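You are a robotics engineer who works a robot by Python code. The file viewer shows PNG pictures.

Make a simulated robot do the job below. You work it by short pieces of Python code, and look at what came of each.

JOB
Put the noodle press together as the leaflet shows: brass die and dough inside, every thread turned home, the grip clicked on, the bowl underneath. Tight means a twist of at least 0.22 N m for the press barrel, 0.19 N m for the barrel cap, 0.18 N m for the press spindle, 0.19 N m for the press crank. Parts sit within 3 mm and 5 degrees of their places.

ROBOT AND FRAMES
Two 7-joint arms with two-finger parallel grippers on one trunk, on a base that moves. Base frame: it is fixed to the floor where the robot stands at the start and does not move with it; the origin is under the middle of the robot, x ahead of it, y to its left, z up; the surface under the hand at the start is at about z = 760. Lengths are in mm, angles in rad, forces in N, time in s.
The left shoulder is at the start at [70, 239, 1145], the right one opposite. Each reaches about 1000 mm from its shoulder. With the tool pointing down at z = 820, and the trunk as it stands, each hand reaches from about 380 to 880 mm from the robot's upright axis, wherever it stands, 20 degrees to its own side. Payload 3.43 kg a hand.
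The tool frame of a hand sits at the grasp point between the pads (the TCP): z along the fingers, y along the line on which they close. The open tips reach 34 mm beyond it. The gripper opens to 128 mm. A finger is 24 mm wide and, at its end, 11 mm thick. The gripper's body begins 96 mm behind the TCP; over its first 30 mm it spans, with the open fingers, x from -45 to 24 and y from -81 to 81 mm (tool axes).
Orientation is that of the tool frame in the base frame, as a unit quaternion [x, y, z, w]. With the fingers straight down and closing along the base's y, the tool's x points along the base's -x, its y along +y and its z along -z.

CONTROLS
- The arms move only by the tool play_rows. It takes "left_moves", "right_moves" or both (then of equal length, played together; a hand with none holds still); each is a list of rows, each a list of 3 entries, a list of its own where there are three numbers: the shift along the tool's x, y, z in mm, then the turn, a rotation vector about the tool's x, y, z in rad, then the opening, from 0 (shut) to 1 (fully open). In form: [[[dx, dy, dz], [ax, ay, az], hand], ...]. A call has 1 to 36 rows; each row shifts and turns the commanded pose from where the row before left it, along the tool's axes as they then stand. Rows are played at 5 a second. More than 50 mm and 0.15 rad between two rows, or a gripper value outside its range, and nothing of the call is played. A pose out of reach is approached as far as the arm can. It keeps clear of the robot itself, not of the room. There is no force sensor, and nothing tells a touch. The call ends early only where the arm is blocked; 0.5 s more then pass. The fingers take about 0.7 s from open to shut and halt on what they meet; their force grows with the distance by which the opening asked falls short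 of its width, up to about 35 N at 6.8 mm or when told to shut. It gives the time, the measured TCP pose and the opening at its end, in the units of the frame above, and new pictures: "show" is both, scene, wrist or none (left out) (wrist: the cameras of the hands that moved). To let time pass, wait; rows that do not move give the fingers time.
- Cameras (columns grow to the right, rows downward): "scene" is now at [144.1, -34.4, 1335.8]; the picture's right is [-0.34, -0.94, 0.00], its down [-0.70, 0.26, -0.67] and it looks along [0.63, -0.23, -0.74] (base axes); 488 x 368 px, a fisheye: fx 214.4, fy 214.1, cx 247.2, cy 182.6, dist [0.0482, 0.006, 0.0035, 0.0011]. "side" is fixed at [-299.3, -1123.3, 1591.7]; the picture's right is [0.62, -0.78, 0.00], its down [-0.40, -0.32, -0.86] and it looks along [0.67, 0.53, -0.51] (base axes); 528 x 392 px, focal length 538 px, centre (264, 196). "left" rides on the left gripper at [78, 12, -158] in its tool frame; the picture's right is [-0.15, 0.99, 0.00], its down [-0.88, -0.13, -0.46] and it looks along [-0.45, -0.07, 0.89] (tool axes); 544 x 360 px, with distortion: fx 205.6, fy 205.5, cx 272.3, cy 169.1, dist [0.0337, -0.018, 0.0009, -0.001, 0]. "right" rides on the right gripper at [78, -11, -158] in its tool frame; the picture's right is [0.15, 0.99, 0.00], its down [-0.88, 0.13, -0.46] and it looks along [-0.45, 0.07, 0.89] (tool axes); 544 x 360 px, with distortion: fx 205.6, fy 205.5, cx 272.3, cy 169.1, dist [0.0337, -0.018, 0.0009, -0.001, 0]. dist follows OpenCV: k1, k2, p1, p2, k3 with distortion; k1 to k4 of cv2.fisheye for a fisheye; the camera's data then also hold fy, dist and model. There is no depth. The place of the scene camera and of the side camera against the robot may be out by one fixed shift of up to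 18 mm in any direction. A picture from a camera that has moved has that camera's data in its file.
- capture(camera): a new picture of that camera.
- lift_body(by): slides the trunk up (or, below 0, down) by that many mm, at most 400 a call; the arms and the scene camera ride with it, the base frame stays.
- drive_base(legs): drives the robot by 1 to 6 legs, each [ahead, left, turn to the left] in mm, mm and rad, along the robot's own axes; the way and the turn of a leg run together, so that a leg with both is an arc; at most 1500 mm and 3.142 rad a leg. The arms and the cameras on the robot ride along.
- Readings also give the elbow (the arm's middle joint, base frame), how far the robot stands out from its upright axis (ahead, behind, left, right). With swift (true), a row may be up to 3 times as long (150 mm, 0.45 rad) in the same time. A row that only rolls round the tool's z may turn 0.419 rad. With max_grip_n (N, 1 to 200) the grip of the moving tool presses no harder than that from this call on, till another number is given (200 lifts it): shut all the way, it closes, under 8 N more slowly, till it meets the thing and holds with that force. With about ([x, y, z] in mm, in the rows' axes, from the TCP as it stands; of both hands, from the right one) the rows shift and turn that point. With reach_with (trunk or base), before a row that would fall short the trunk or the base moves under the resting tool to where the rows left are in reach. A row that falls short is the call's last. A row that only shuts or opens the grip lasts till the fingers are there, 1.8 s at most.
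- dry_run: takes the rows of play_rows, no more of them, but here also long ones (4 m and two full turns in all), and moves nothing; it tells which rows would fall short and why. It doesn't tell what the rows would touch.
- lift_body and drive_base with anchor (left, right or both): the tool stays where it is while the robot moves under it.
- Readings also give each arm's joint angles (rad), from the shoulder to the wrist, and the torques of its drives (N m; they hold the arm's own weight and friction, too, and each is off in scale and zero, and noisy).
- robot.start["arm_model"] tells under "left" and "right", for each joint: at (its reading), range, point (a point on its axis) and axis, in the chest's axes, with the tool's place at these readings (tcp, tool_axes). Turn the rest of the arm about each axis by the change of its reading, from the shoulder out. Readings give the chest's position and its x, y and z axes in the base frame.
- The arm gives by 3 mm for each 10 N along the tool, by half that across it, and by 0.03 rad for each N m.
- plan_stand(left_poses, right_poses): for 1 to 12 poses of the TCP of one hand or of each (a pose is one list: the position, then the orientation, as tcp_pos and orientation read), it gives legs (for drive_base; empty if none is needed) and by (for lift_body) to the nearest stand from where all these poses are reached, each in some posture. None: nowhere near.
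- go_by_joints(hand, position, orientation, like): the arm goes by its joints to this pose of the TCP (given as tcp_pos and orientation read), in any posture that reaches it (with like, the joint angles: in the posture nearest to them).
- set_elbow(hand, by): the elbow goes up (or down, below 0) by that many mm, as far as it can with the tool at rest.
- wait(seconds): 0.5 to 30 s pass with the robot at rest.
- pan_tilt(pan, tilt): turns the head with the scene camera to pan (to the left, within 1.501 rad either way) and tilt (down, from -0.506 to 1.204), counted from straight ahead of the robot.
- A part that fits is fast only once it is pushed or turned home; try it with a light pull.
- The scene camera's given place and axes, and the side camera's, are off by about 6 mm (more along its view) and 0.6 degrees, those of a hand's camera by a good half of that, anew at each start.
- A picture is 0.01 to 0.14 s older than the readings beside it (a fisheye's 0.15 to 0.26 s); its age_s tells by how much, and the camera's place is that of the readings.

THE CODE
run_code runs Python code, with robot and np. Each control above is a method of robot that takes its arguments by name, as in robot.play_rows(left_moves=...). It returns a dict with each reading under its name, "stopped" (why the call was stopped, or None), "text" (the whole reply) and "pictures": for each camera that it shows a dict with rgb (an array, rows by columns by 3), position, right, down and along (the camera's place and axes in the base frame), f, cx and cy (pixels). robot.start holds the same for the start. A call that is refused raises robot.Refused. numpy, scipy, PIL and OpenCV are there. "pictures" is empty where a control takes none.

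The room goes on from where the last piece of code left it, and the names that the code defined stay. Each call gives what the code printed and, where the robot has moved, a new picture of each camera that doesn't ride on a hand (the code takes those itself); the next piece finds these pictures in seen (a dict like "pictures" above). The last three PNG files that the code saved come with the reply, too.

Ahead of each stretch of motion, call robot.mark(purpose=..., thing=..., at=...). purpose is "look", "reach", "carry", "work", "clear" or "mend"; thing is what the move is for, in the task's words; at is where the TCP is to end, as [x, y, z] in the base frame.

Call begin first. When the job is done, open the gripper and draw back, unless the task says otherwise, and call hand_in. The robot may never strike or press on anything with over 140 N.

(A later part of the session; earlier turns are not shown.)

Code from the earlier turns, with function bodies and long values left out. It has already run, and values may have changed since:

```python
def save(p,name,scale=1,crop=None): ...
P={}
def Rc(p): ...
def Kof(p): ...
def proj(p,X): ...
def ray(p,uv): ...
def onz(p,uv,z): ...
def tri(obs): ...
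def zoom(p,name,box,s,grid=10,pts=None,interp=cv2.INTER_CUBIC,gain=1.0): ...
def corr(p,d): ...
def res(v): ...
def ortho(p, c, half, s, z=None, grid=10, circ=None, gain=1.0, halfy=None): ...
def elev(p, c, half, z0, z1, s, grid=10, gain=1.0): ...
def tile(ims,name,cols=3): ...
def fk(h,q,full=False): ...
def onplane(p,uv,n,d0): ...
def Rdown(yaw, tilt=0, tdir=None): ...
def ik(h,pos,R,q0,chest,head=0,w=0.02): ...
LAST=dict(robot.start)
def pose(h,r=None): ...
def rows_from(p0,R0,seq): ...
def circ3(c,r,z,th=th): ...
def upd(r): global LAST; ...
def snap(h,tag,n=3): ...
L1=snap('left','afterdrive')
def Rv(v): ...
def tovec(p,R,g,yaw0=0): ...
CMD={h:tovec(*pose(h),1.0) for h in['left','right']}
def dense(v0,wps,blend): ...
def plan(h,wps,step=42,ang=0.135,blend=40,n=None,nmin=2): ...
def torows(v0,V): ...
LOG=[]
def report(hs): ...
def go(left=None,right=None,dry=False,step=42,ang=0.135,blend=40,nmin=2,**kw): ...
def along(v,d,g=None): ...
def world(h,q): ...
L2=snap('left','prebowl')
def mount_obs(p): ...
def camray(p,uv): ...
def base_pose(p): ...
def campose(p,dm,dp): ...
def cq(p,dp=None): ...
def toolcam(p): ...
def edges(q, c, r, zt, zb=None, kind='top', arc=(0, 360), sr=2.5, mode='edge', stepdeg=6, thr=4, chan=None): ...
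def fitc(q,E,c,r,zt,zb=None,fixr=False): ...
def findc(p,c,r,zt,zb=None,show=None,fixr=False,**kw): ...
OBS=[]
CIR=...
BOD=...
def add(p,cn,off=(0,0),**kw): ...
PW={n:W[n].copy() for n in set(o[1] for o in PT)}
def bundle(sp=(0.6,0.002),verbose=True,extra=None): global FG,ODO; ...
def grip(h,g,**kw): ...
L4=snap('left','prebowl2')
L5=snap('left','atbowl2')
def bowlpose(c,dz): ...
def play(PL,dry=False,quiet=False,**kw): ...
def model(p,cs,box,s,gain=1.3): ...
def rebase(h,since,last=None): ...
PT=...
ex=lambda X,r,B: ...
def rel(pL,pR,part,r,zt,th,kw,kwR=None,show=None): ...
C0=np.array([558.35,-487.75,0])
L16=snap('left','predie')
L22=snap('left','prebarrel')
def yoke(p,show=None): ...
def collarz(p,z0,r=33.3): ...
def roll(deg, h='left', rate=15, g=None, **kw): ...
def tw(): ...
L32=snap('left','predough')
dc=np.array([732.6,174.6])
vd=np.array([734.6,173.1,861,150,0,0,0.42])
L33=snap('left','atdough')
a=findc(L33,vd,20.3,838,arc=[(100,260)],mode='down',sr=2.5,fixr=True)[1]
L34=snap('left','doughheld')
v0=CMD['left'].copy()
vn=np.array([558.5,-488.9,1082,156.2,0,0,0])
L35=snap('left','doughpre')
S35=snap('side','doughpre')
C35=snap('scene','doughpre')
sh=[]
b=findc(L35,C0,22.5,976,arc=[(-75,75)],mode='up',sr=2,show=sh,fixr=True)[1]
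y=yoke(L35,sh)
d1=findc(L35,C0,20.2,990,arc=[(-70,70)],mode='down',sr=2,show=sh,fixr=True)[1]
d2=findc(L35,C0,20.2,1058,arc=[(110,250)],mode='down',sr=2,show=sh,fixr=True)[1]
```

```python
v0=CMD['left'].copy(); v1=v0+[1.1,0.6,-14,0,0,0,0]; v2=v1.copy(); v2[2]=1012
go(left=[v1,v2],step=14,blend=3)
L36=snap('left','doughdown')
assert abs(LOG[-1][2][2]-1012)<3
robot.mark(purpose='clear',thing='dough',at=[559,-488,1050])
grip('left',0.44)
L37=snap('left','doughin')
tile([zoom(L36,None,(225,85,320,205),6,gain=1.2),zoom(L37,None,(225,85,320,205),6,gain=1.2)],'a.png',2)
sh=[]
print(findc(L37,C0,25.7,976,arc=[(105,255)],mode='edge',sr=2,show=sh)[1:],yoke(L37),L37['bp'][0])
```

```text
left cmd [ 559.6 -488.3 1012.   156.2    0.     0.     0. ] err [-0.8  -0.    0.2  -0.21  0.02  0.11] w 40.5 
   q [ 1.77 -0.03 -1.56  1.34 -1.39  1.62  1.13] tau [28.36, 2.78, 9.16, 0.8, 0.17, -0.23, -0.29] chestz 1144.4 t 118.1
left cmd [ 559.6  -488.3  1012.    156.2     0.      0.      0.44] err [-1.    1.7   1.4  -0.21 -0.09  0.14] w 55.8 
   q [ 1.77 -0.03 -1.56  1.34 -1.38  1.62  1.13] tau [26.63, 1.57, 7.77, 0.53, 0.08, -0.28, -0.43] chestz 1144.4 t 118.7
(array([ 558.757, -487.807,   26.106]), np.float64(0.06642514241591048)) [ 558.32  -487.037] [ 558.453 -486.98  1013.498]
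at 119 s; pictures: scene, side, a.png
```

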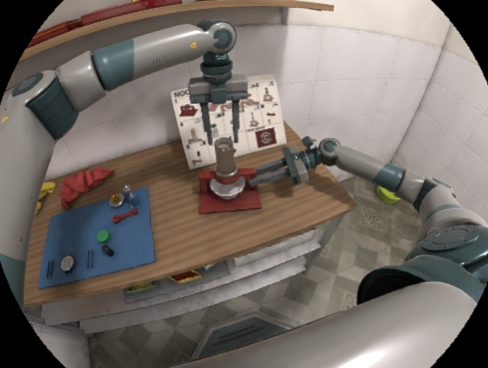

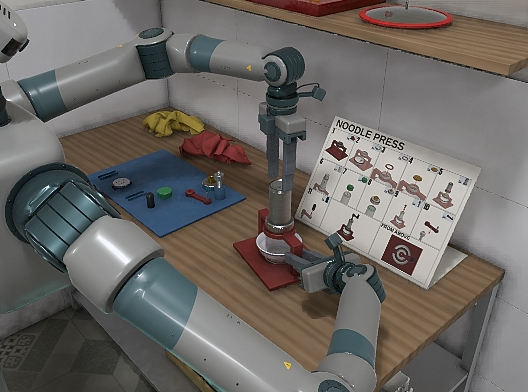

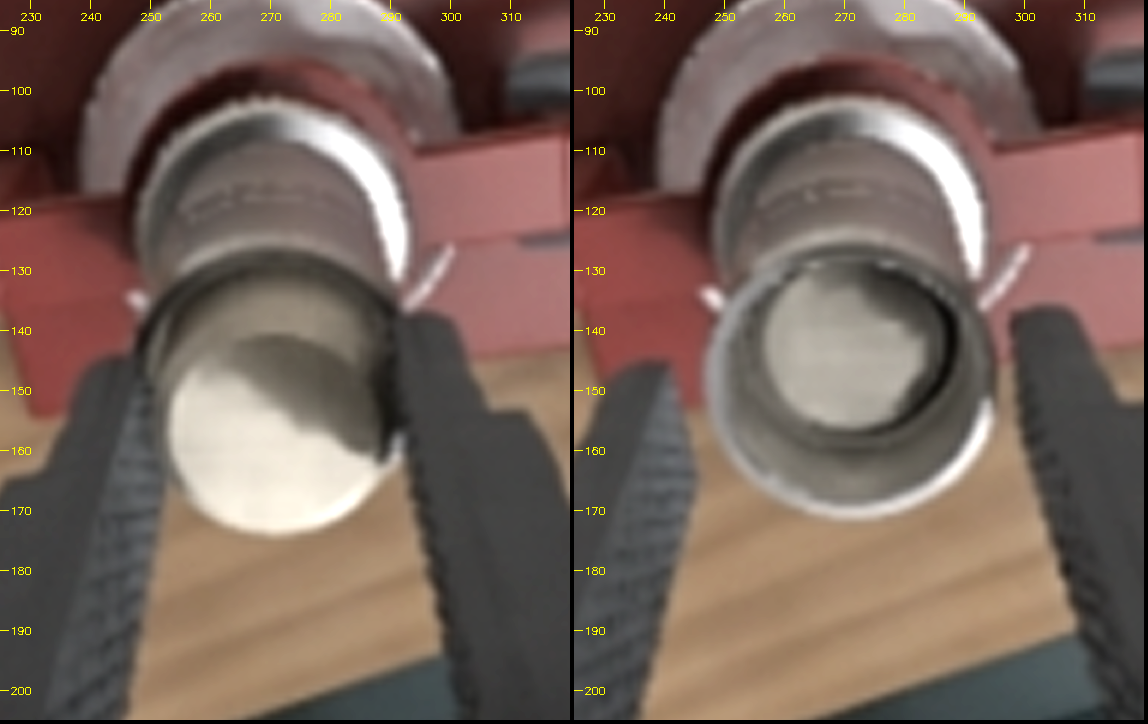

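```python
v0=CMD['left'].copy(); vp=np.array([590.2,-46.3,848,156.2,0,0,0.45])
robot.mark(purpose='reach',thing='piston',at=[590,-46,812])
go(left=[v0+[0,0,25,0,0,0,0],np.array([570,-330,1020,156.2,0,0,0.45]),np.array([590,-60,920,156.2,0,0,0.45]),vp],blend=[20,70,50])
L38=snap('left','prepiston'); sh=[]
add(L38,'green',arc=(80,280),chan=(0,1,-1),mode='down',sr=3); print(L38['bp'][0])
save(L38,'a.png',2)
```

```text
left cmd [590.2  -46.3  848.   156.2    0.     0.     0.45] err [-0.1   0.1   1.9  -0.1  -0.05 -0.22] w 56.9 
   q [ 1.51  0.98 -1.66  1.98 -1.66  1.45  0.76] tau [20.28, 0.25, 8.35, 2.42, 0.19, -0.21, -0.36] chestz 1148.5 t 122.6
left prepiston green [589.78 -45.62  21.55] 34 0.08
[588.773 -46.055 849.969]
at 123 s; pictures: scene, side, a.png
```

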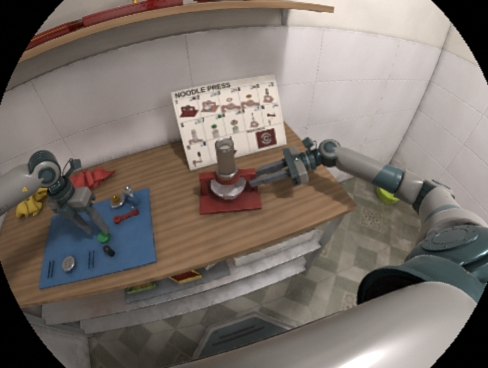

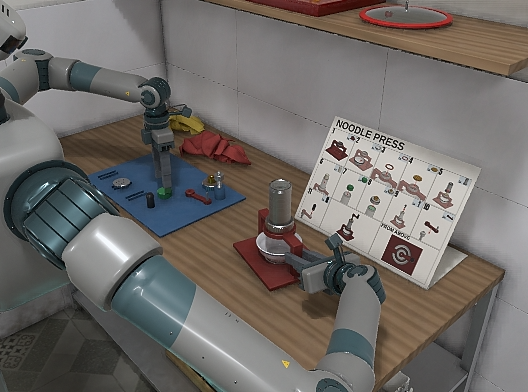

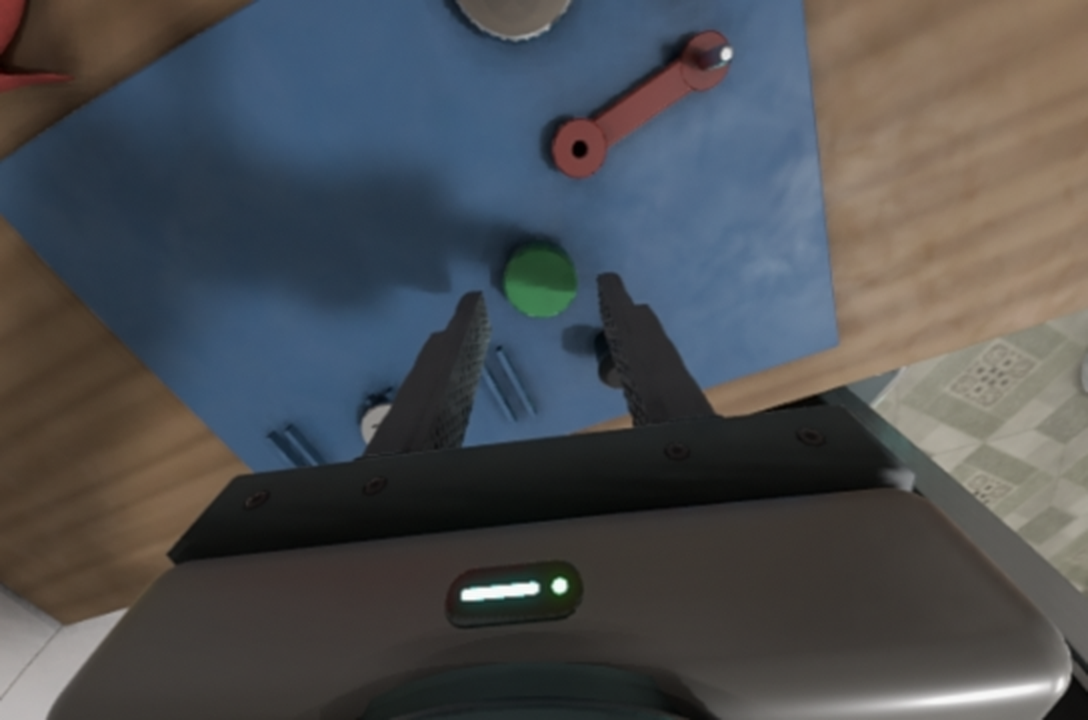

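```python
vp=np.array([590.9,-46.0,810,156.2,0,0,0.43])
go(left=[vp],step=16)
L39=snap('left','atpiston')
a=findc(L39,vp,21.5,786.2,arc=[(100,260)],chan=(0,1,-1),mode='down',sr=2.5,fixr=True)[1]; print(a,L39['bp'][0])
assert np.hypot(*(a[:2]-L39['bp'][0][:2]))<3
grip('left',0,max_grip_n=12)
L40=snap('left','pistonheld')
assert 38<LAST['left_width']<46
zt=786.2-L39['bp'][0][2]
v0=CMD['left'].copy(); vn=np.array([559.5,-488.7,1028,156.2,0,0,0])
robot.mark(purpose='carry',thing='piston',at=[559,-489,1011])
go(left=[v0+[0,0,90,0,0,0,0],np.array([572,-300,1045,156.2,0,0,0]),np.array([559.5,-482,1052,156.2,0,0,0]),vn],blend=[50,80,20])
L41=snap('left','pistonpre'); S41=snap('side','pistonpre'); C41=snap('scene','pistonpre')
sh=[]; z=cq(L41)['bp'][0][2]+zt
kg=dict(chan=(-0.5,1,-0.5),mode='down',sr=2.5,fixr=True,show=sh)
print('top',findc(L41,C0,21.5,z,arc=[(110,250)],**kg)[1],'foot',findc(L41,C0,21.9,z-19,arc=[(-70,70)],**kg)[1],'bore',findc(L41,C0,22.5,976,arc=[(-75,75)],mode='up',sr=2,show=sh,fixr=True)[1],'yoke',yoke(L41,sh),'tcp',L41['bp'][0])
tile([zoom(L40,None,(225,85,320,205),6,gain=1.2),zoom(L41,None,(225,85,320,205),6,gain=1.2),zoom(S41,None,(255,150,305,215),10,gain=1.3),zoom(C41,None,(200,110,250,175),10,gain=1.2)],'a.png',2); tile(sh,'b.png',4)
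```

```text
left cmd [590.9  -46.   810.   156.2    0.     0.     0.43] err [ 0.4  -0.2   0.8  -0.33 -0.27 -0.18] w 56.9 
   q [ 1.44  0.96 -1.68  1.95 -1.72  1.4   0.76] tau [20.95, 1.05, 7.96, 2.1, 0.16, -0.21, -0.39] chestz 1148.5 t 124.4
[590.337 -45.942  21.5  ] [590.675 -45.834 810.9  ]
left cmd [590.9 -46.  810.  156.2   0.    0.    0. ] err [ 0.4  -0.3   0.9  -0.33 -0.16 -0.2 ] w 40.7 
   q [ 1.44  0.97 -1.68  1.96 -1.72  1.4   0.76] tau [21.17, 0.58, 7.64, 3.05, 0.19, -0.22, -0.39] chestz 1148.5 t 126.1
left cmd [ 559.5 -488.7 1028.   156.2    0.     0.     0. ] err [-0.7  1.5  2.2 -0.1  0.  -0. ] w 40.7 
   q [ 1.79 -0.03 -1.55  1.34 -1.36  1.63  1.12] tau [27.0, 2.3, 7.57, 0.25, 0.2, -0.12, -0.28] chestz 1145.3 t 130.6
top [ 557.855 -487.23    21.5  ] foot [ 557.149 -486.332   21.9  ] bore [ 558.473 -488.035   22.5  ] yoke [ 558.501 -486.856] tcp [ 558.376 -486.818 1030.303]
at 131 s; pictures: scene, side, a.png, b.png
```

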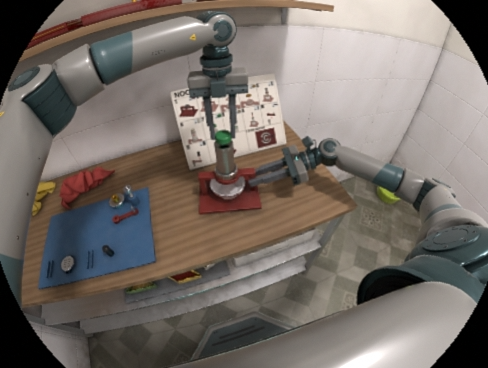

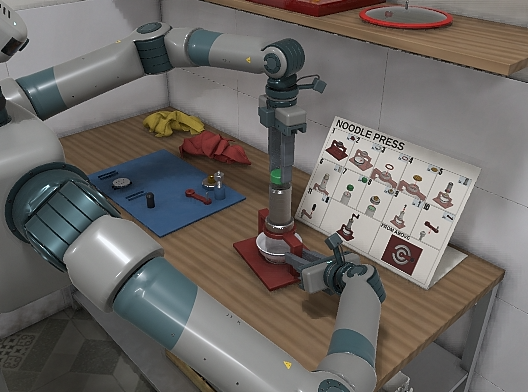

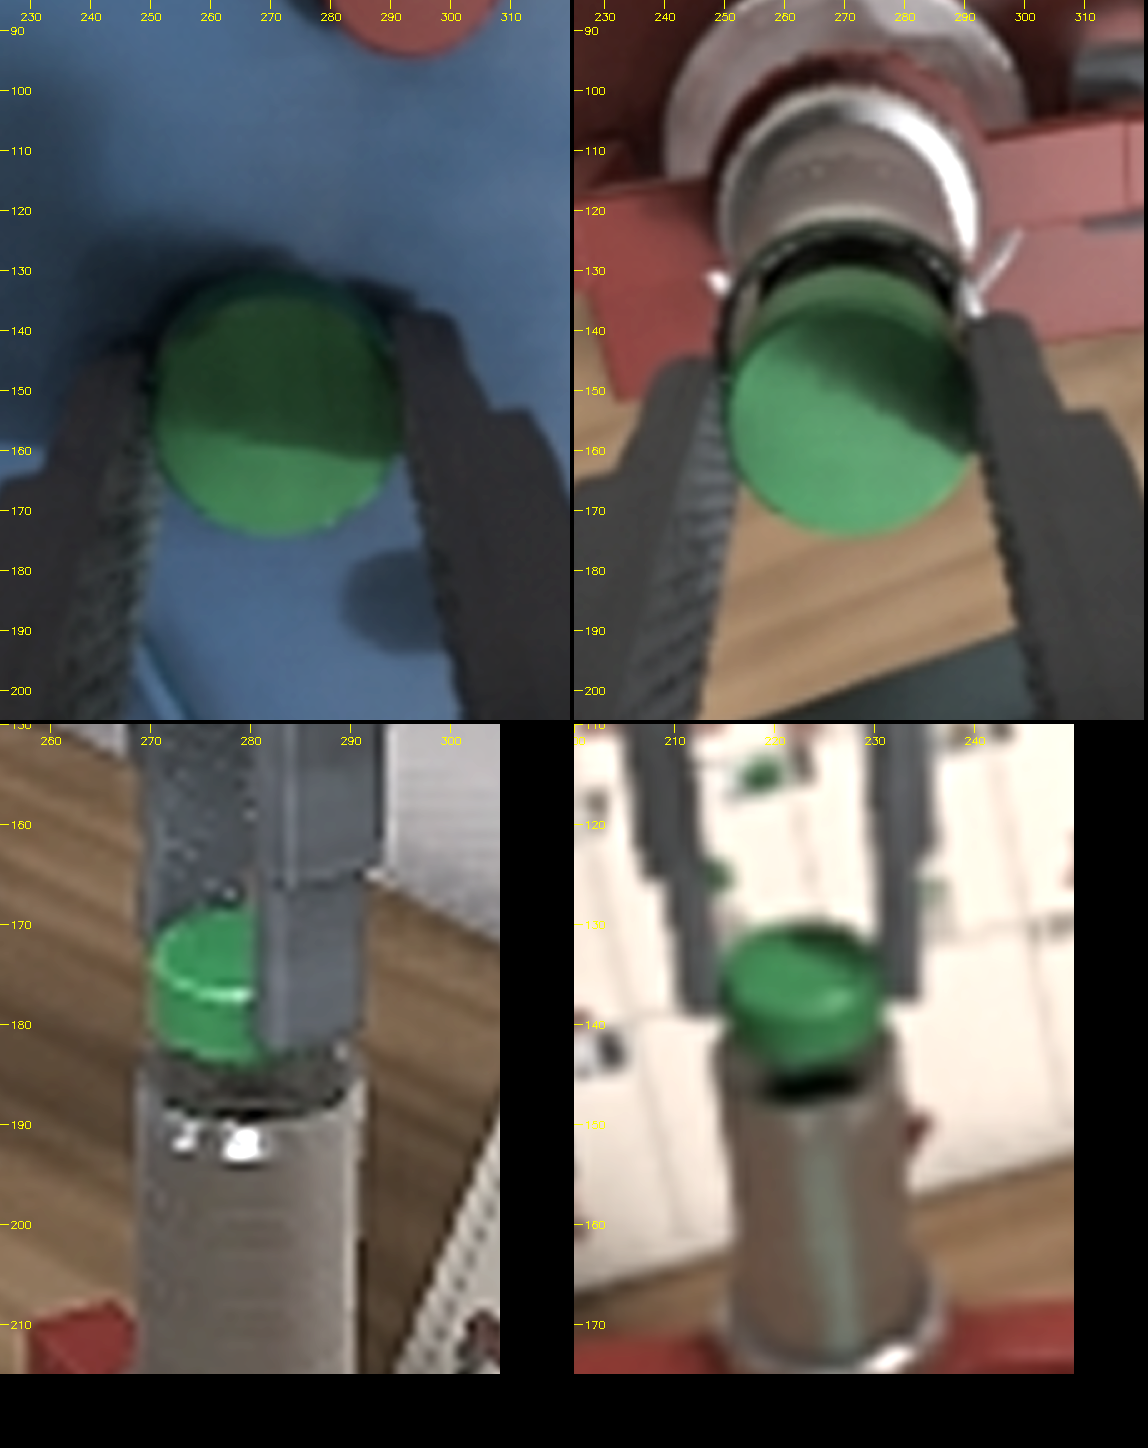

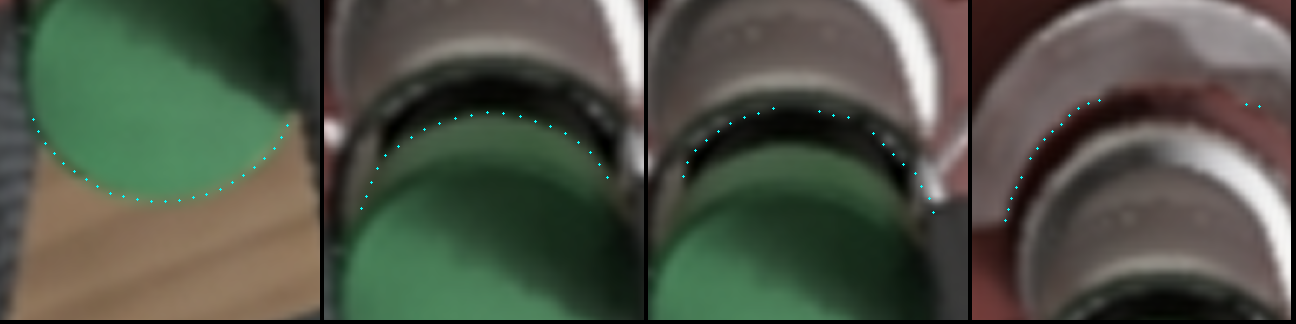

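```python
v0=CMD['left'].copy(); v1=v0+[0.9,-0.8,-7,0,0,0,0]; v2=v1.copy(); v2[2]=1010
go(left=[v1,v2],step=6,blend=2)
L42=snap('left','pistondown'); ims=[zoom(L42,None,(225,85,320,205),6,gain=1.2)]
if LOG[-1][2][2]-1010<4 and LOG[-1][4][0]>24.5:
    robot.mark(purpose='clear',thing='piston',at=[560,-489,1040])
    grip('left',0.46)
    L43=snap('left','pistonin'); S43=snap('side','pistonin'); C43=snap('scene','pistonin')
    ims+=[zoom(L43,None,(225,85,320,205),6,gain=1.2),zoom(S43,None,(255,150,305,215),10,gain=1.3),zoom(C43,None,(200,110,250,175),10,gain=1.2)]
tile(ims,'a.png',2)
```

```text
left cmd [ 560.4 -489.5 1010.   156.2    0.     0.     0. ] err [ 0.6  1.6  0.5 -0.1  0.  -0. ] w 40.7 
   q [ 1.77 -0.03 -1.57  1.34 -1.38  1.61  1.13] tau [26.49, 0.9, 6.49, 0.04, 0.03, -0.36, -0.31] chestz 1145.3 t 132.7
left cmd [ 560.4  -489.5  1010.    156.2     0.      0.      0.46] err [ 0.5   2.1   0.3  -0.1  -0.11  0.02] w 58.7 
   q [ 1.77 -0.03 -1.57  1.34 -1.38  1.61  1.13] tau [25.92, 1.49, 7.64, 0.51, 0.24, -0.3, -0.31] chestz 1145.3 t 133.2
at 133 s; pictures: scene, side, a.png
```

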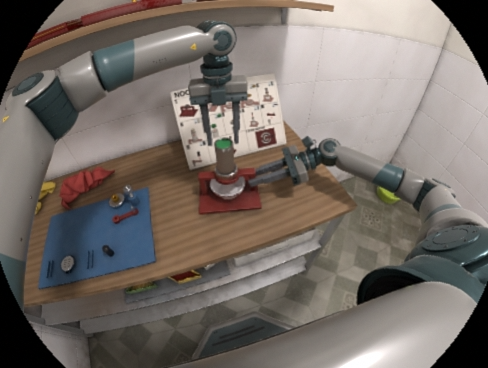

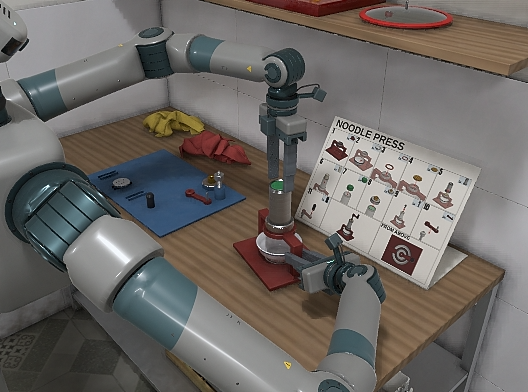

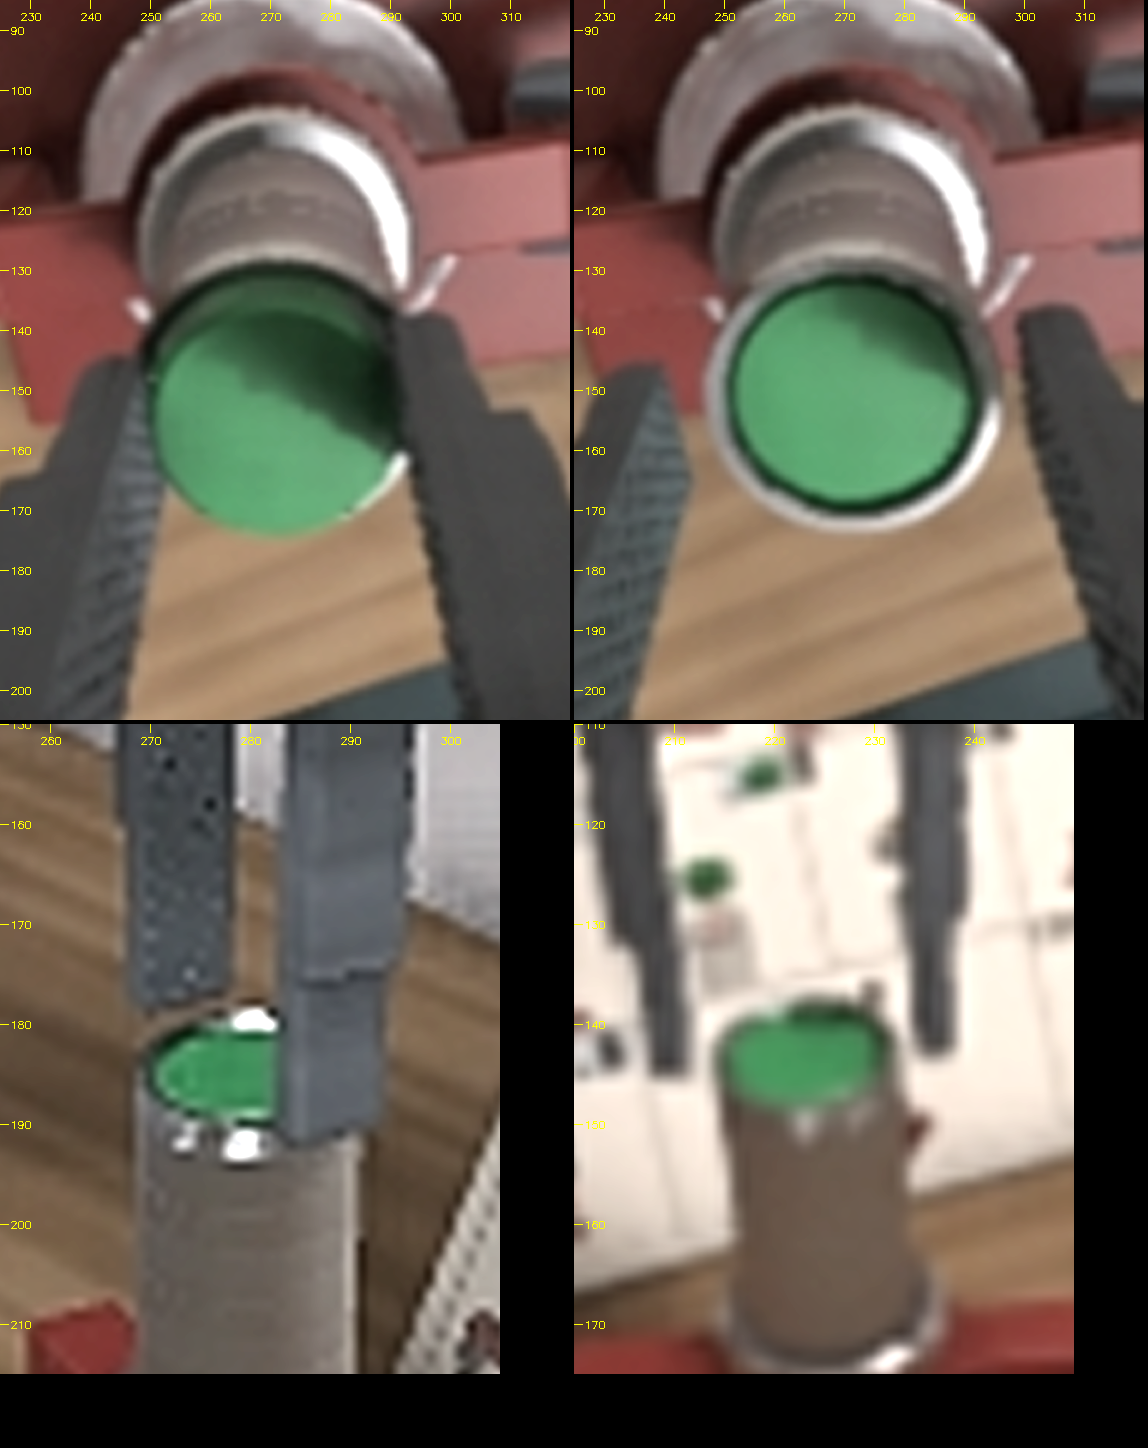

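```python
sh=[]
print('barrel top',findc(L43,C0,25.7,976,arc=[(105,255)],mode='down',sr=2,show=sh)[1:],'bore',findc(L43,C0,22.5,976,arc=[(0,360)],mode='up',sr=1.5,show=sh)[1:],L43['bp'][0])
for z in [972,974,976]: print(z,findc(L43,C0,21,z,chan=(-0.5,1,-0.5),mode='down',sr=2)[1:])
rebase('left',102)
v0=CMD['left'].copy(); vc=np.array([718.3,-112.4,852,205,0,0,0.58])
robot.mark(purpose='reach',thing='barrel cap',at=[718,-112,804])
go(left=[v0+[0,0,25,0,0,0,0],np.array([610,-330,1020,175,0,0,0.52]),np.array([712,-120,935,202,0,0,0.58]),vc],blend=[20,70,40])
L44=snap('left','precap'); save(L44,'a.png',2); zoom(L44,'b.png',(215,90,420,240),6,gain=1.3)
```

```text
barrel top (array([ 558.88 , -488.328,   26.011]), np.float64(0.0044686572078873645)) bore (array([ 559.045, -488.493,   22.832]), np.float64(0.11504398028889674)) [ 559.848 -487.843 1010.301]
972 (array([ 558.338, -487.444,   21.205]), np.float64(0.18741624858695619))
974 (array([ 559.017, -487.896,   21.001]), np.float64(0.11980026385992282))
976 (array([ 559.71 , -488.346,   20.81 ]), np.float64(0.1166024226239685))
offset [-0.89  0.73  1.  ] [-0.02  0.05 -0.16] n 13 res mm [[-0.3, -0.5, 1.1], [0.3, -0.8, -0.0], [0.3, -0.9, 0.1], [0.2, 0.8, 1.2], [1.5, 0.9, -0.5], [1.4, 1.4, -0.7]]
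left cmd [ 718.3  -112.4   852.    205.      0.      0.      0.58] err [ 1.2  -0.6  -1.   -0.18  0.34  0.07] w 74.0 
   q [ 1.57  0.68 -1.71  1.48 -1.57  1.42  1.41] tau [26.41, -0.7, 8.57, 1.16, 0.27, -0.14, -0.44] chestz 1144.2 t 137.3
at 137 s; pictures: scene, side, a.png, b.png
```

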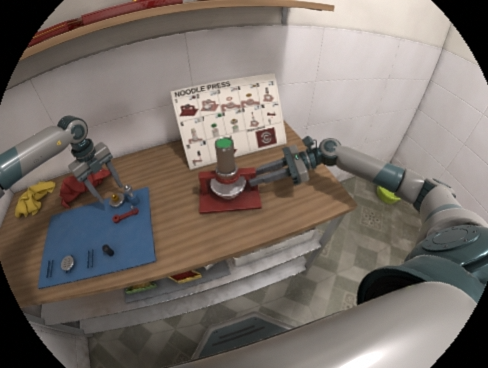

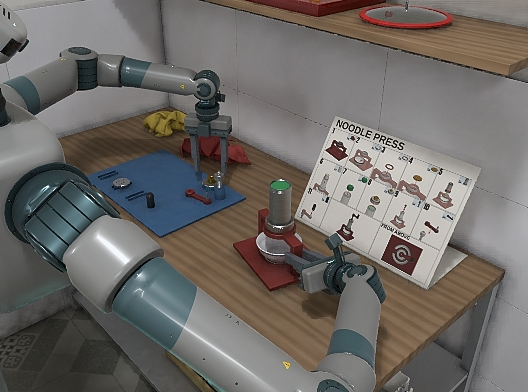

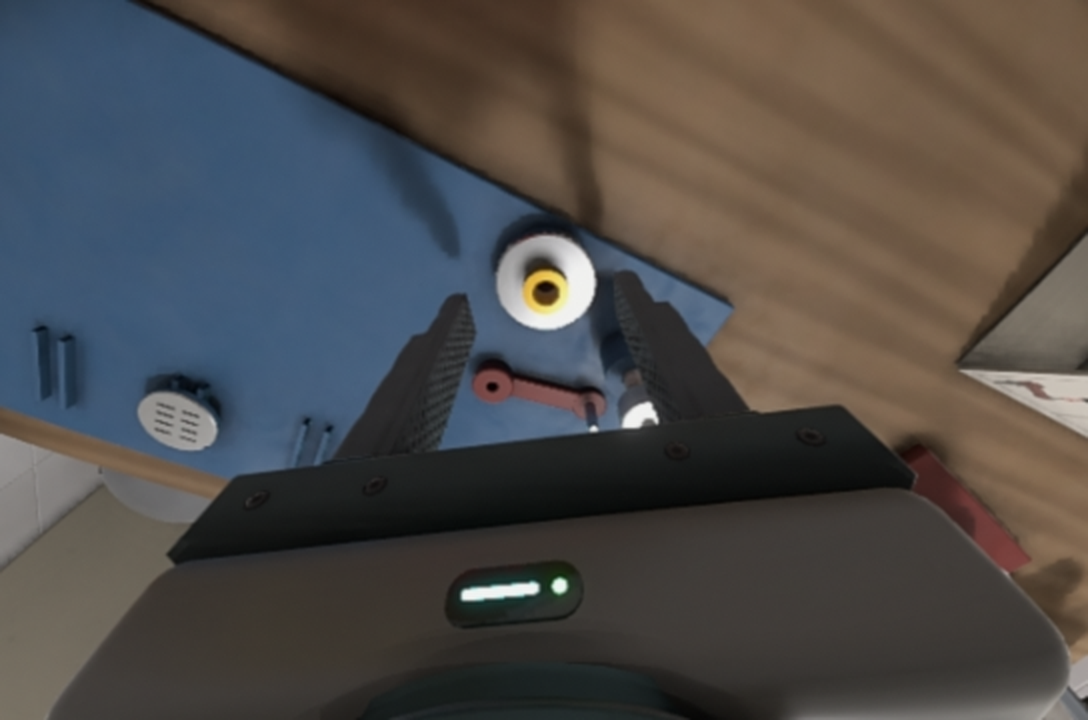

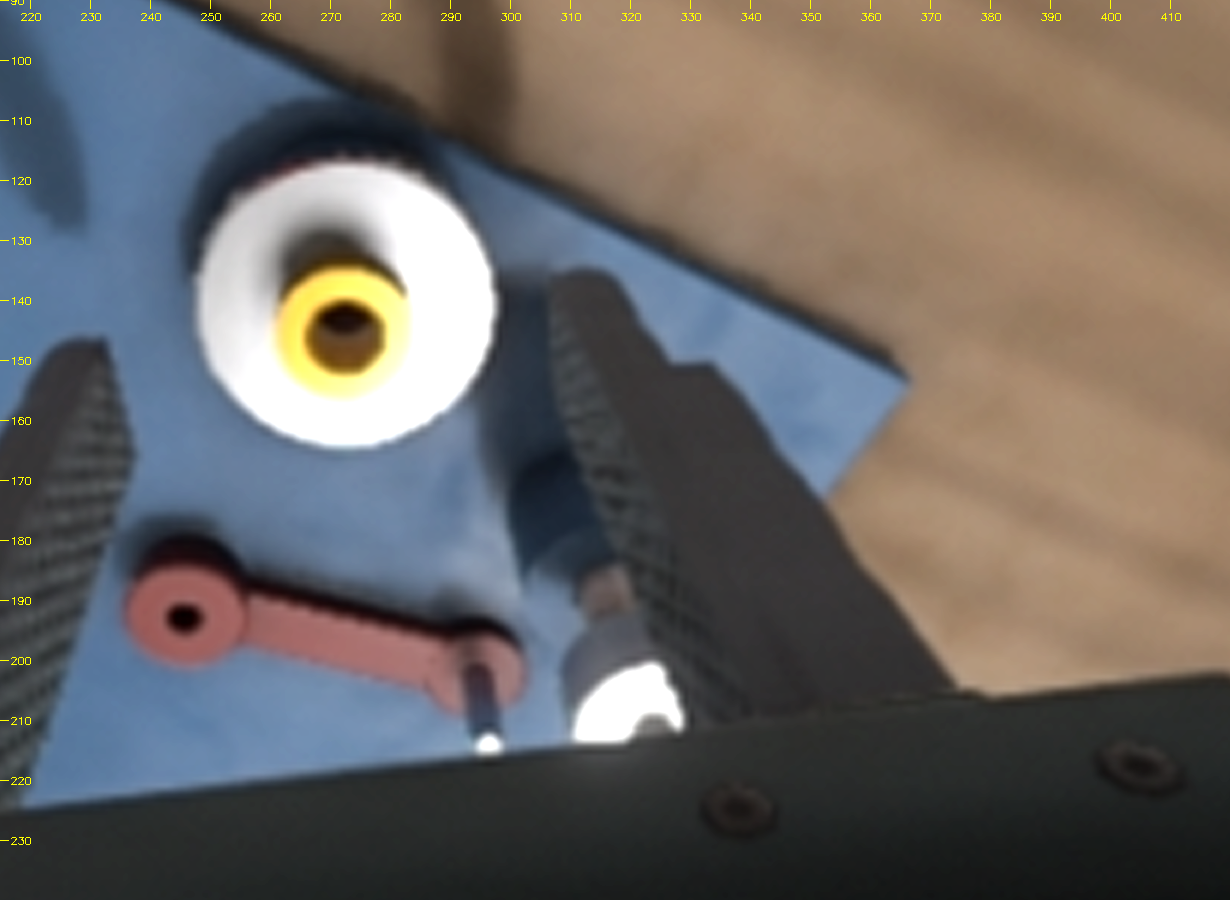

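```python
sh=[]
BOD['cap']=[718.5,-112.3,783,783]; CIR['cap']=['cap',29]
BOD['boss']=[718.5,-112.3,799.5,799.5]; CIR['bossO']=['boss',12.2]
add(L44,'cap',arc=(70,290),mode='down',sr=3)
add(L44,'bossO',arc=(70,290),mode='up',chan=(0,0,1),sr=2)
add(L22,'cap',arc=(100,250),mode='down',chan=(1,0,0),sr=3)
add(L38,'cap',arc=(100,250),mode='down',chan=(1,0,0),sr=3)
for p in [L16,L4,L5,L2]:
    add(p,'bossO',arc=(90,270),mode='down',chan=(1,0.3,-1.3),sr=2.5,stepdeg=10)
    add(p,'cap',arc=(-70,70),mode='down',chan=(1,0,0),sr=2.5)
for n,uv in dict(crankhub=(245.8,192.9),crankpin=(296.3,214.5),D=(366.7,153)).items(): PT.append((L44,n,uv,0.6))
PT[:]=[o for o in PT if o[1]!='captop']
PT+=[(L38,'crankhub',(289.7,74.3),0.6),(L38,'crankpin',(362.7,26.7),0.8),(L32,'crankhub',(501.3,45.7),0.8)]
tile(sh,'a.png',4)
bundle(sp=(0.8,0.002),extra=ex,verbose=False)
print({b:np.round(BOD[b][:3],1).tolist() for b in['cap','boss','green','neck','yoke']},{c:round(CIR[c][1],2) for c in['cap','bossO']},{n:PW[n].round(1).tolist() for n in['crankhub','crankpin','griptop','spintop','A']},L44['dp'],L44['bp'][0])
```

```text
left precap cap [ 719.22 -114.86   29.48] 37 0.1
left precap bossO [ 720.04 -114.24   12.73] 37 0.09
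left prebarrel cap [ 713.15 -136.92   53.  ] 6 0.09
Traceback (most recent call last):
  File "code16", line 59, in add
    b,r=CIR[cn]; B=BOD[b]; E,v,e=findc(p,np.array(B[:2])+off,r,B[2],B[3],show=sh,**kw); print(p['cam'],p['tag'],cn,v.round(2),len(E),e.round(2))
                                 ~~~~~^^^^^^^^^^^^^^^^^^^^^^^^^^^^^^^^^^^^^^^^^^^^^^^^
  File "code16", line 49, in findc
    E=edges(q,c,r,zt,zb,sr=sr if it==0 else min(sr,1.6),**kw); v,e=fitc(q,E,c,r,zt,zb,fixr); c=v[:2]; r=v[2]
                                                                   ~~~~^^^^^^^^^^^^^^^^^^^^
  File "code16", line 43, in fitc
    d=ray(q,E[:,:2]); z=np.where(E[:,3]>0,zb if zb is not None else zt,zt); X=q['position']+d*((z-q['position'][2])/d[:,2])[:,None]
  File "code2", line 28, in ray
    n=cv2.undistortPointsIter(uv.reshape(-1,1,2),Kof(p),np.array(p['dist'],float),None,None,(cv2.TERM_CRITERIA_COUNT|cv2.TERM_CRITERIA_EPS,50,1e-9)).reshape(-1,2)
      ~~~~~~~~~~~~~~~~~~~~~~~^^^^^^^^^^^^^^^^^^^^^^^^^^^^^^^^^^^^^^^^^^^^^^^^^^^^^^^^^^^^^^^^^^^^^^^^^^^^^^^^^^^^^^^^^^^^^^^^^^^^^^^^^^^^^^^^^^^^^^^
cv2.error: OpenCV(4.12.0) /io/opencv/modules/calib3d/src/undistort.dispatch.cpp:347: error: (-215:Assertion failed) CV_IS_MAT(_src) && CV_IS_MAT(_dst) && (_src->rows == 1 || _src->cols == 1) && (_dst->rows == 1 || _dst->cols == 1) && _src->cols + _src->rows - 1 == _dst->rows + _dst->cols - 1 && (CV_MAT_TYPE(_src->type) == CV_32FC2 || CV_MAT_TYPE(_src->type) == CV_64FC2) && (CV_MAT_TYPE(_dst->type) == CV_32FC2 || CV_MAT_TYPE(_dst->type) == CV_64FC2) in function 'cvUndistortPointsInternal'
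at 137 s; pictures: none, as the robot has not moved
```

```python
OBS[:]=[o for o in OBS if not(o[1]=='cap' and o[0] is L22)]
sh=[]
def tryadd(*a,**k):
    try: add(*a,**k)
    except Exception as e: print('skip',a[0]['tag'],a[1])
BOD['cap'][:2]=[719,-114]; BOD['boss'][:2]=[719,-114]
tryadd(L22,'cap',arc=(-70,70),mode='down',chan=(1,0,0),sr=3)
for p in [L16,L4,L5,L2]:
    tryadd(p,'bossO',arc=(90,270),mode='down',chan=(1,0.3,-1.3),sr=2.5,stepdeg=10)
    tryadd(p,'cap',arc=(-70,70),mode='down',chan=(1,0,0),sr=2.5)
for n,uv in dict(crankhub=(245.8,192.9),crankpin=(296.3,214.5),D=(366.7,153)).items(): PT.append((L44,n,uv,0.6))
PT[:]=[o for o in PT if o[1]!='captop']
PT+=[(L38,'crankhub',(289.7,74.3),0.6),(L38,'crankpin',(362.7,26.7),0.8),(L32,'crankhub',(501.3,45.7),0.8)]
tile(sh,'a.png',4)
bundle(sp=(0.8,0.002),extra=ex,verbose=False)
print({b:np.round(BOD[b][:3],1).tolist() for b in['cap','boss','green','neck','yoke']},{c:round(CIR[c][1],2) for c in['cap','bossO']},{n:PW[n].round(1).tolist() for n in['crankhub','crankpin','griptop','spintop','A']},L44['dp'],L44['bp'][0])
```

```text
left prebarrel cap [ 718.95 -114.6    30.2 ] 19 0.08
left predie bossO [ 718.68 -113.37   12.53] 18 0.17
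left predie cap [ 719.68 -115.6    30.28] 24 0.11
left prebowl2 bossO [ 718.43 -113.25   12.4 ] 18 0.08
left prebowl2 cap [ 719.38 -114.38   29.98] 24 0.17
left atbowl2 bossO [ 718.22 -112.79   12.49] 18 0.11
left atbowl2 cap [ 718.89 -114.37   29.35] 24 0.2
left prebowl bossO [ 718.56 -113.96   12.4 ] 18 0.1
left prebowl cap [ 719.05 -114.43   29.79] 22 0.11
cost 196.9 finger [11.513  0.926 33.101] odo [ 0.672  0.931 -0.001]
left [ 2.25  1.85 -6.94] [-0.6 -1.9  0.1]
right [ 1.59 -1.01 -8.04] [ 6.8  4.1 -2.4]
scene [ 0.15 11.19 -4.44] [ 4.5 -0.7 -6.1]
side [-7.38  6.78  1.15] [ 2.1 -3.4 -1.5]
{'cap': [718.8, -114.4, 782.8], 'boss': [719.0, -114.1, 798.3], 'green': [589.9, -45.6, 785.8], 'neck': [558.5, -487.8, 875.2], 'yoke': [558.5, -487.9, 861.1]} {'cap': np.float64(29.71), 'bossO': np.float64(12.67)} {'crankhub': [638.8, -100.8, 782.0], 'crankpin': [638.4, -170.7, 802.1], 'griptop': [523.2, -58.5, 807.1], 'spintop': [680.2, -179.9, 853.7], 'A': [439.2, -187.8, 766.5]} [-0.52   0.271 -0.056  0.     0.    -0.   ] [ 719.992 -112.565  851.468]
at 137 s; pictures: a.png
```

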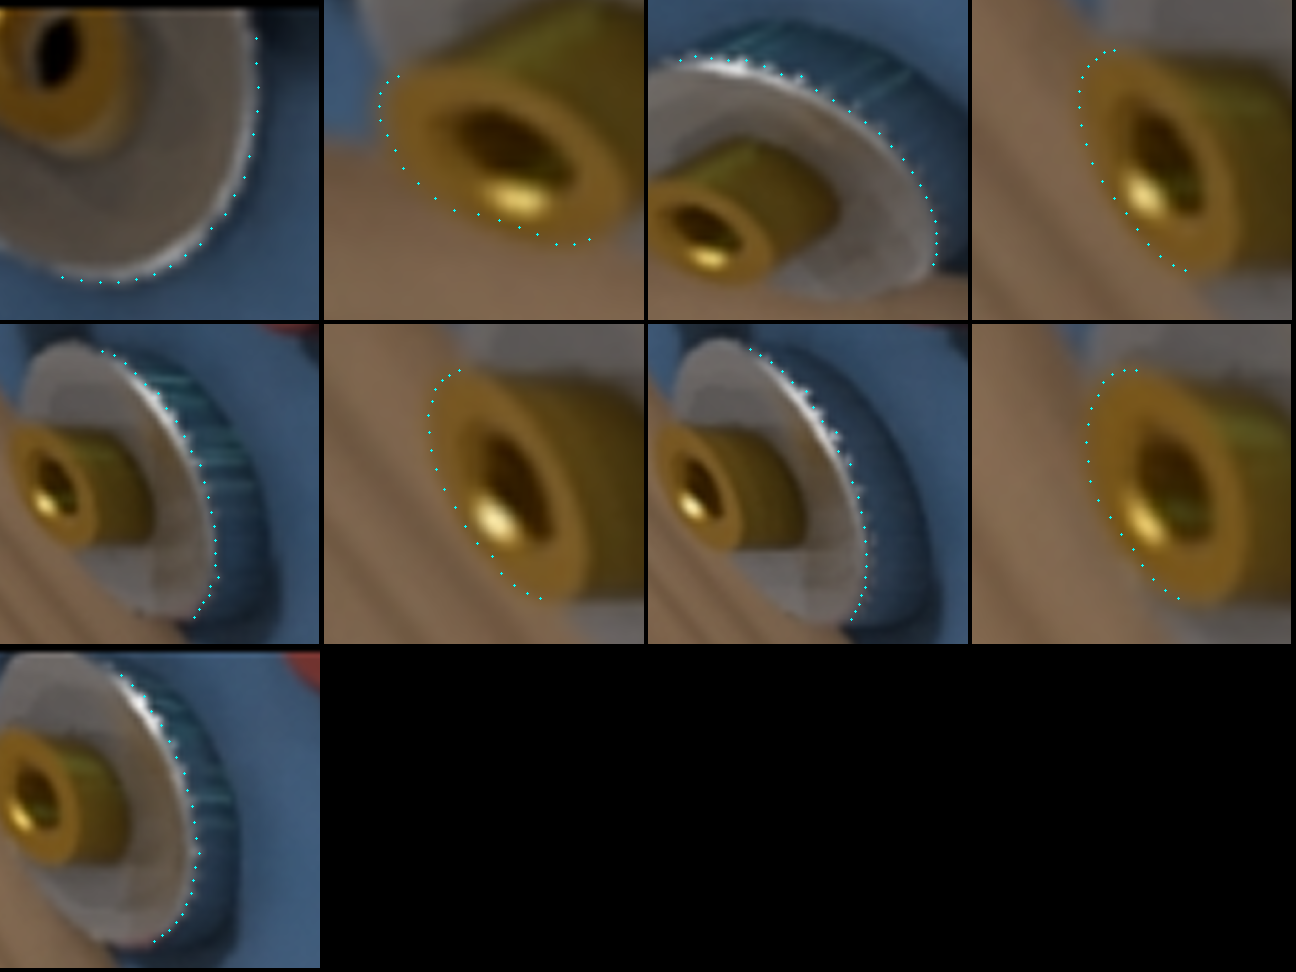

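```python
vc=np.array([718.0,-114.4,803.3,205,0,0,0.56])
go(left=[vc],step=18)
L45=snap('left','atcap')
a=findc(L45,vc,29.7,782.8,arc=[(110,250)],mode='down',sr=2.5,fixr=True)[1]; print(a,L45['bp'][0])
assert np.hypot(*(a[:2]-L45['bp'][0][:2]))<2.5
grip('left',0,max_grip_n=15)
L46=snap('left','capheld')
assert 55<LAST['left_width']<62
zc=766.6-(L45['bp'][0][2]+L46['bp'][0][2])/2; print('cap foot below tcp',zc)
v0=CMD['left'].copy(); vn=np.array([558.8,-488.4,1026,250,0,0,0])
robot.mark(purpose='carry',thing='barrel cap',at=[559,-488,1007])
go(left=[v0+[0,0,115,5,0,0,0],np.array([610,-330,1045,230,0,0,0]),np.array([560,-482,1052,248,0,0,0]),vn],blend=[35,80,20])
L47=snap('left','cappre'); S47=snap('side','cappre'); C47=snap('scene','cappre')
tile([zoom(L46,None,(215,85,325,205),6,gain=1.0),zoom(L47,None,(215,85,325,205),6,gain=1.0),zoom(S47,None,(255,150,305,215),10,gain=1.3),zoom(C47,None,(200,110,250,175),10,gain=1.2)],'a.png',2)
```

```text
left cmd [ 718.   -114.4   803.3   205.      0.      0.      0.56] err [ 0.9   0.7  -1.7  -0.04  0.06  0.25] w 71.5 
   q [ 1.5   0.66 -1.73  1.45 -1.61  1.36  1.41] tau [26.17, 0.22, 7.78, 1.58, 0.12, -0.36, -0.37] chestz 1144.2 t 138.8
[ 720.099 -113.868   29.7  ] [ 719.055 -113.859  803.013]
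left cmd [ 718.  -114.4  803.3  205.     0.     0.     0. ] err [ 0.6   0.4  -1.8  -0.04  0.04  0.36] w 59.1 
   q [ 1.5   0.66 -1.73  1.45 -1.61  1.37  1.41] tau [26.81, -0.32, 7.68, 1.64, 0.13, -0.29, -0.36] chestz 1144.2 t 140.1
Traceback (most recent call last):
  File "code64", line 10, in <module>
    zc=766.6-(L45['bp'][0][2]+L46['bp'][0][2])/2; print('cap foot below tcp',zc)
                              ~~~^^^^^^
KeyError: 'bp'
at 140 s; pictures: scene, side
```

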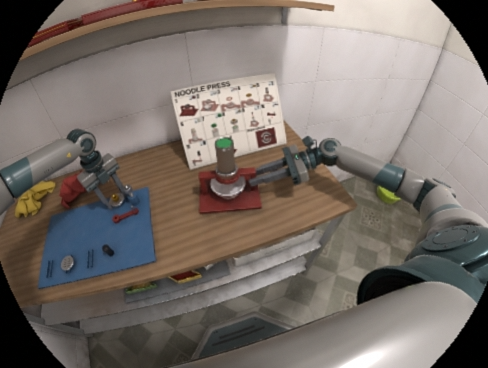

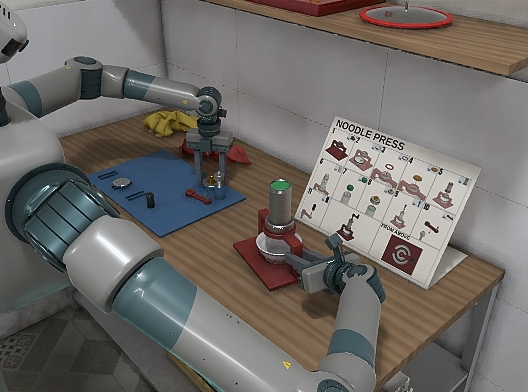

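```python
_snap=snap
def snap(h,tag,n=3):
    p=_snap(h,tag,n); cq(p); return p
cq(L46)
zc=766.6-(L45['bp'][0][2]+L46['bp'][0][2])/2; print('cap foot below tcp',zc)
v0=CMD['left'].copy(); vn=np.array([558.5,-489.0,1026,250,0,0,0])
robot.mark(purpose='carry',thing='barrel cap',at=[559,-488,1007])
go(left=[v0+[0,0,115,5,0,0,0],np.array([610,-330,1045,230,0,0,0]),np.array([560,-482,1052,248,0,0,0]),vn],blend=[35,80,20])
L47=snap('left','cappre'); S47=snap('side','cappre'); C47=snap('scene','cappre')
tile([zoom(L46,None,(215,85,325,205),6,gain=1.0),zoom(L47,None,(215,85,325,205),6,gain=1.0),zoom(S47,None,(255,150,305,215),10,gain=1.3),zoom(C47,None,(200,110,250,175),10,gain=1.2)],'a.png',2)
sh=[]; z=L47['bp'][0][2]+zc
print('cap',findc(L47,C0,29.7,z+16.2,arc=[(115,245)],mode='edge',sr=2.5,fixr=True,show=sh)[1],'boss',findc(L47,C0,12.67,z+31.7,arc=[(70,290)],mode='down',chan=(1,0.3,-1.3),sr=2.5,fixr=True,show=sh)[1],'yoke',yoke(L47,sh),'tcp',L47['bp'][0])
tile(sh,'b.png',4)
```

```text
cap foot below tcp -36.34676887697458
left cmd [ 558.5 -489.  1026.   250.     0.     0.     0. ] err [ 2.7  -2.5   0.2  -0.04 -0.09 -0.07] w 59.1 
   q [ 1.85 -0.04 -1.64  1.32 -1.29  1.56  2.74] tau [27.84, 4.0, 7.88, 0.2, 0.18, -0.2, -0.25] chestz 1143.0 t 144.2
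cap [ 561.293 -490.855   29.7  ] boss [ 561.391 -490.795   12.67 ] yoke [ 559.316 -488.529] tcp [ 560.918 -491.521 1026.928]
at 144 s; pictures: scene, side, a.png, b.png
```

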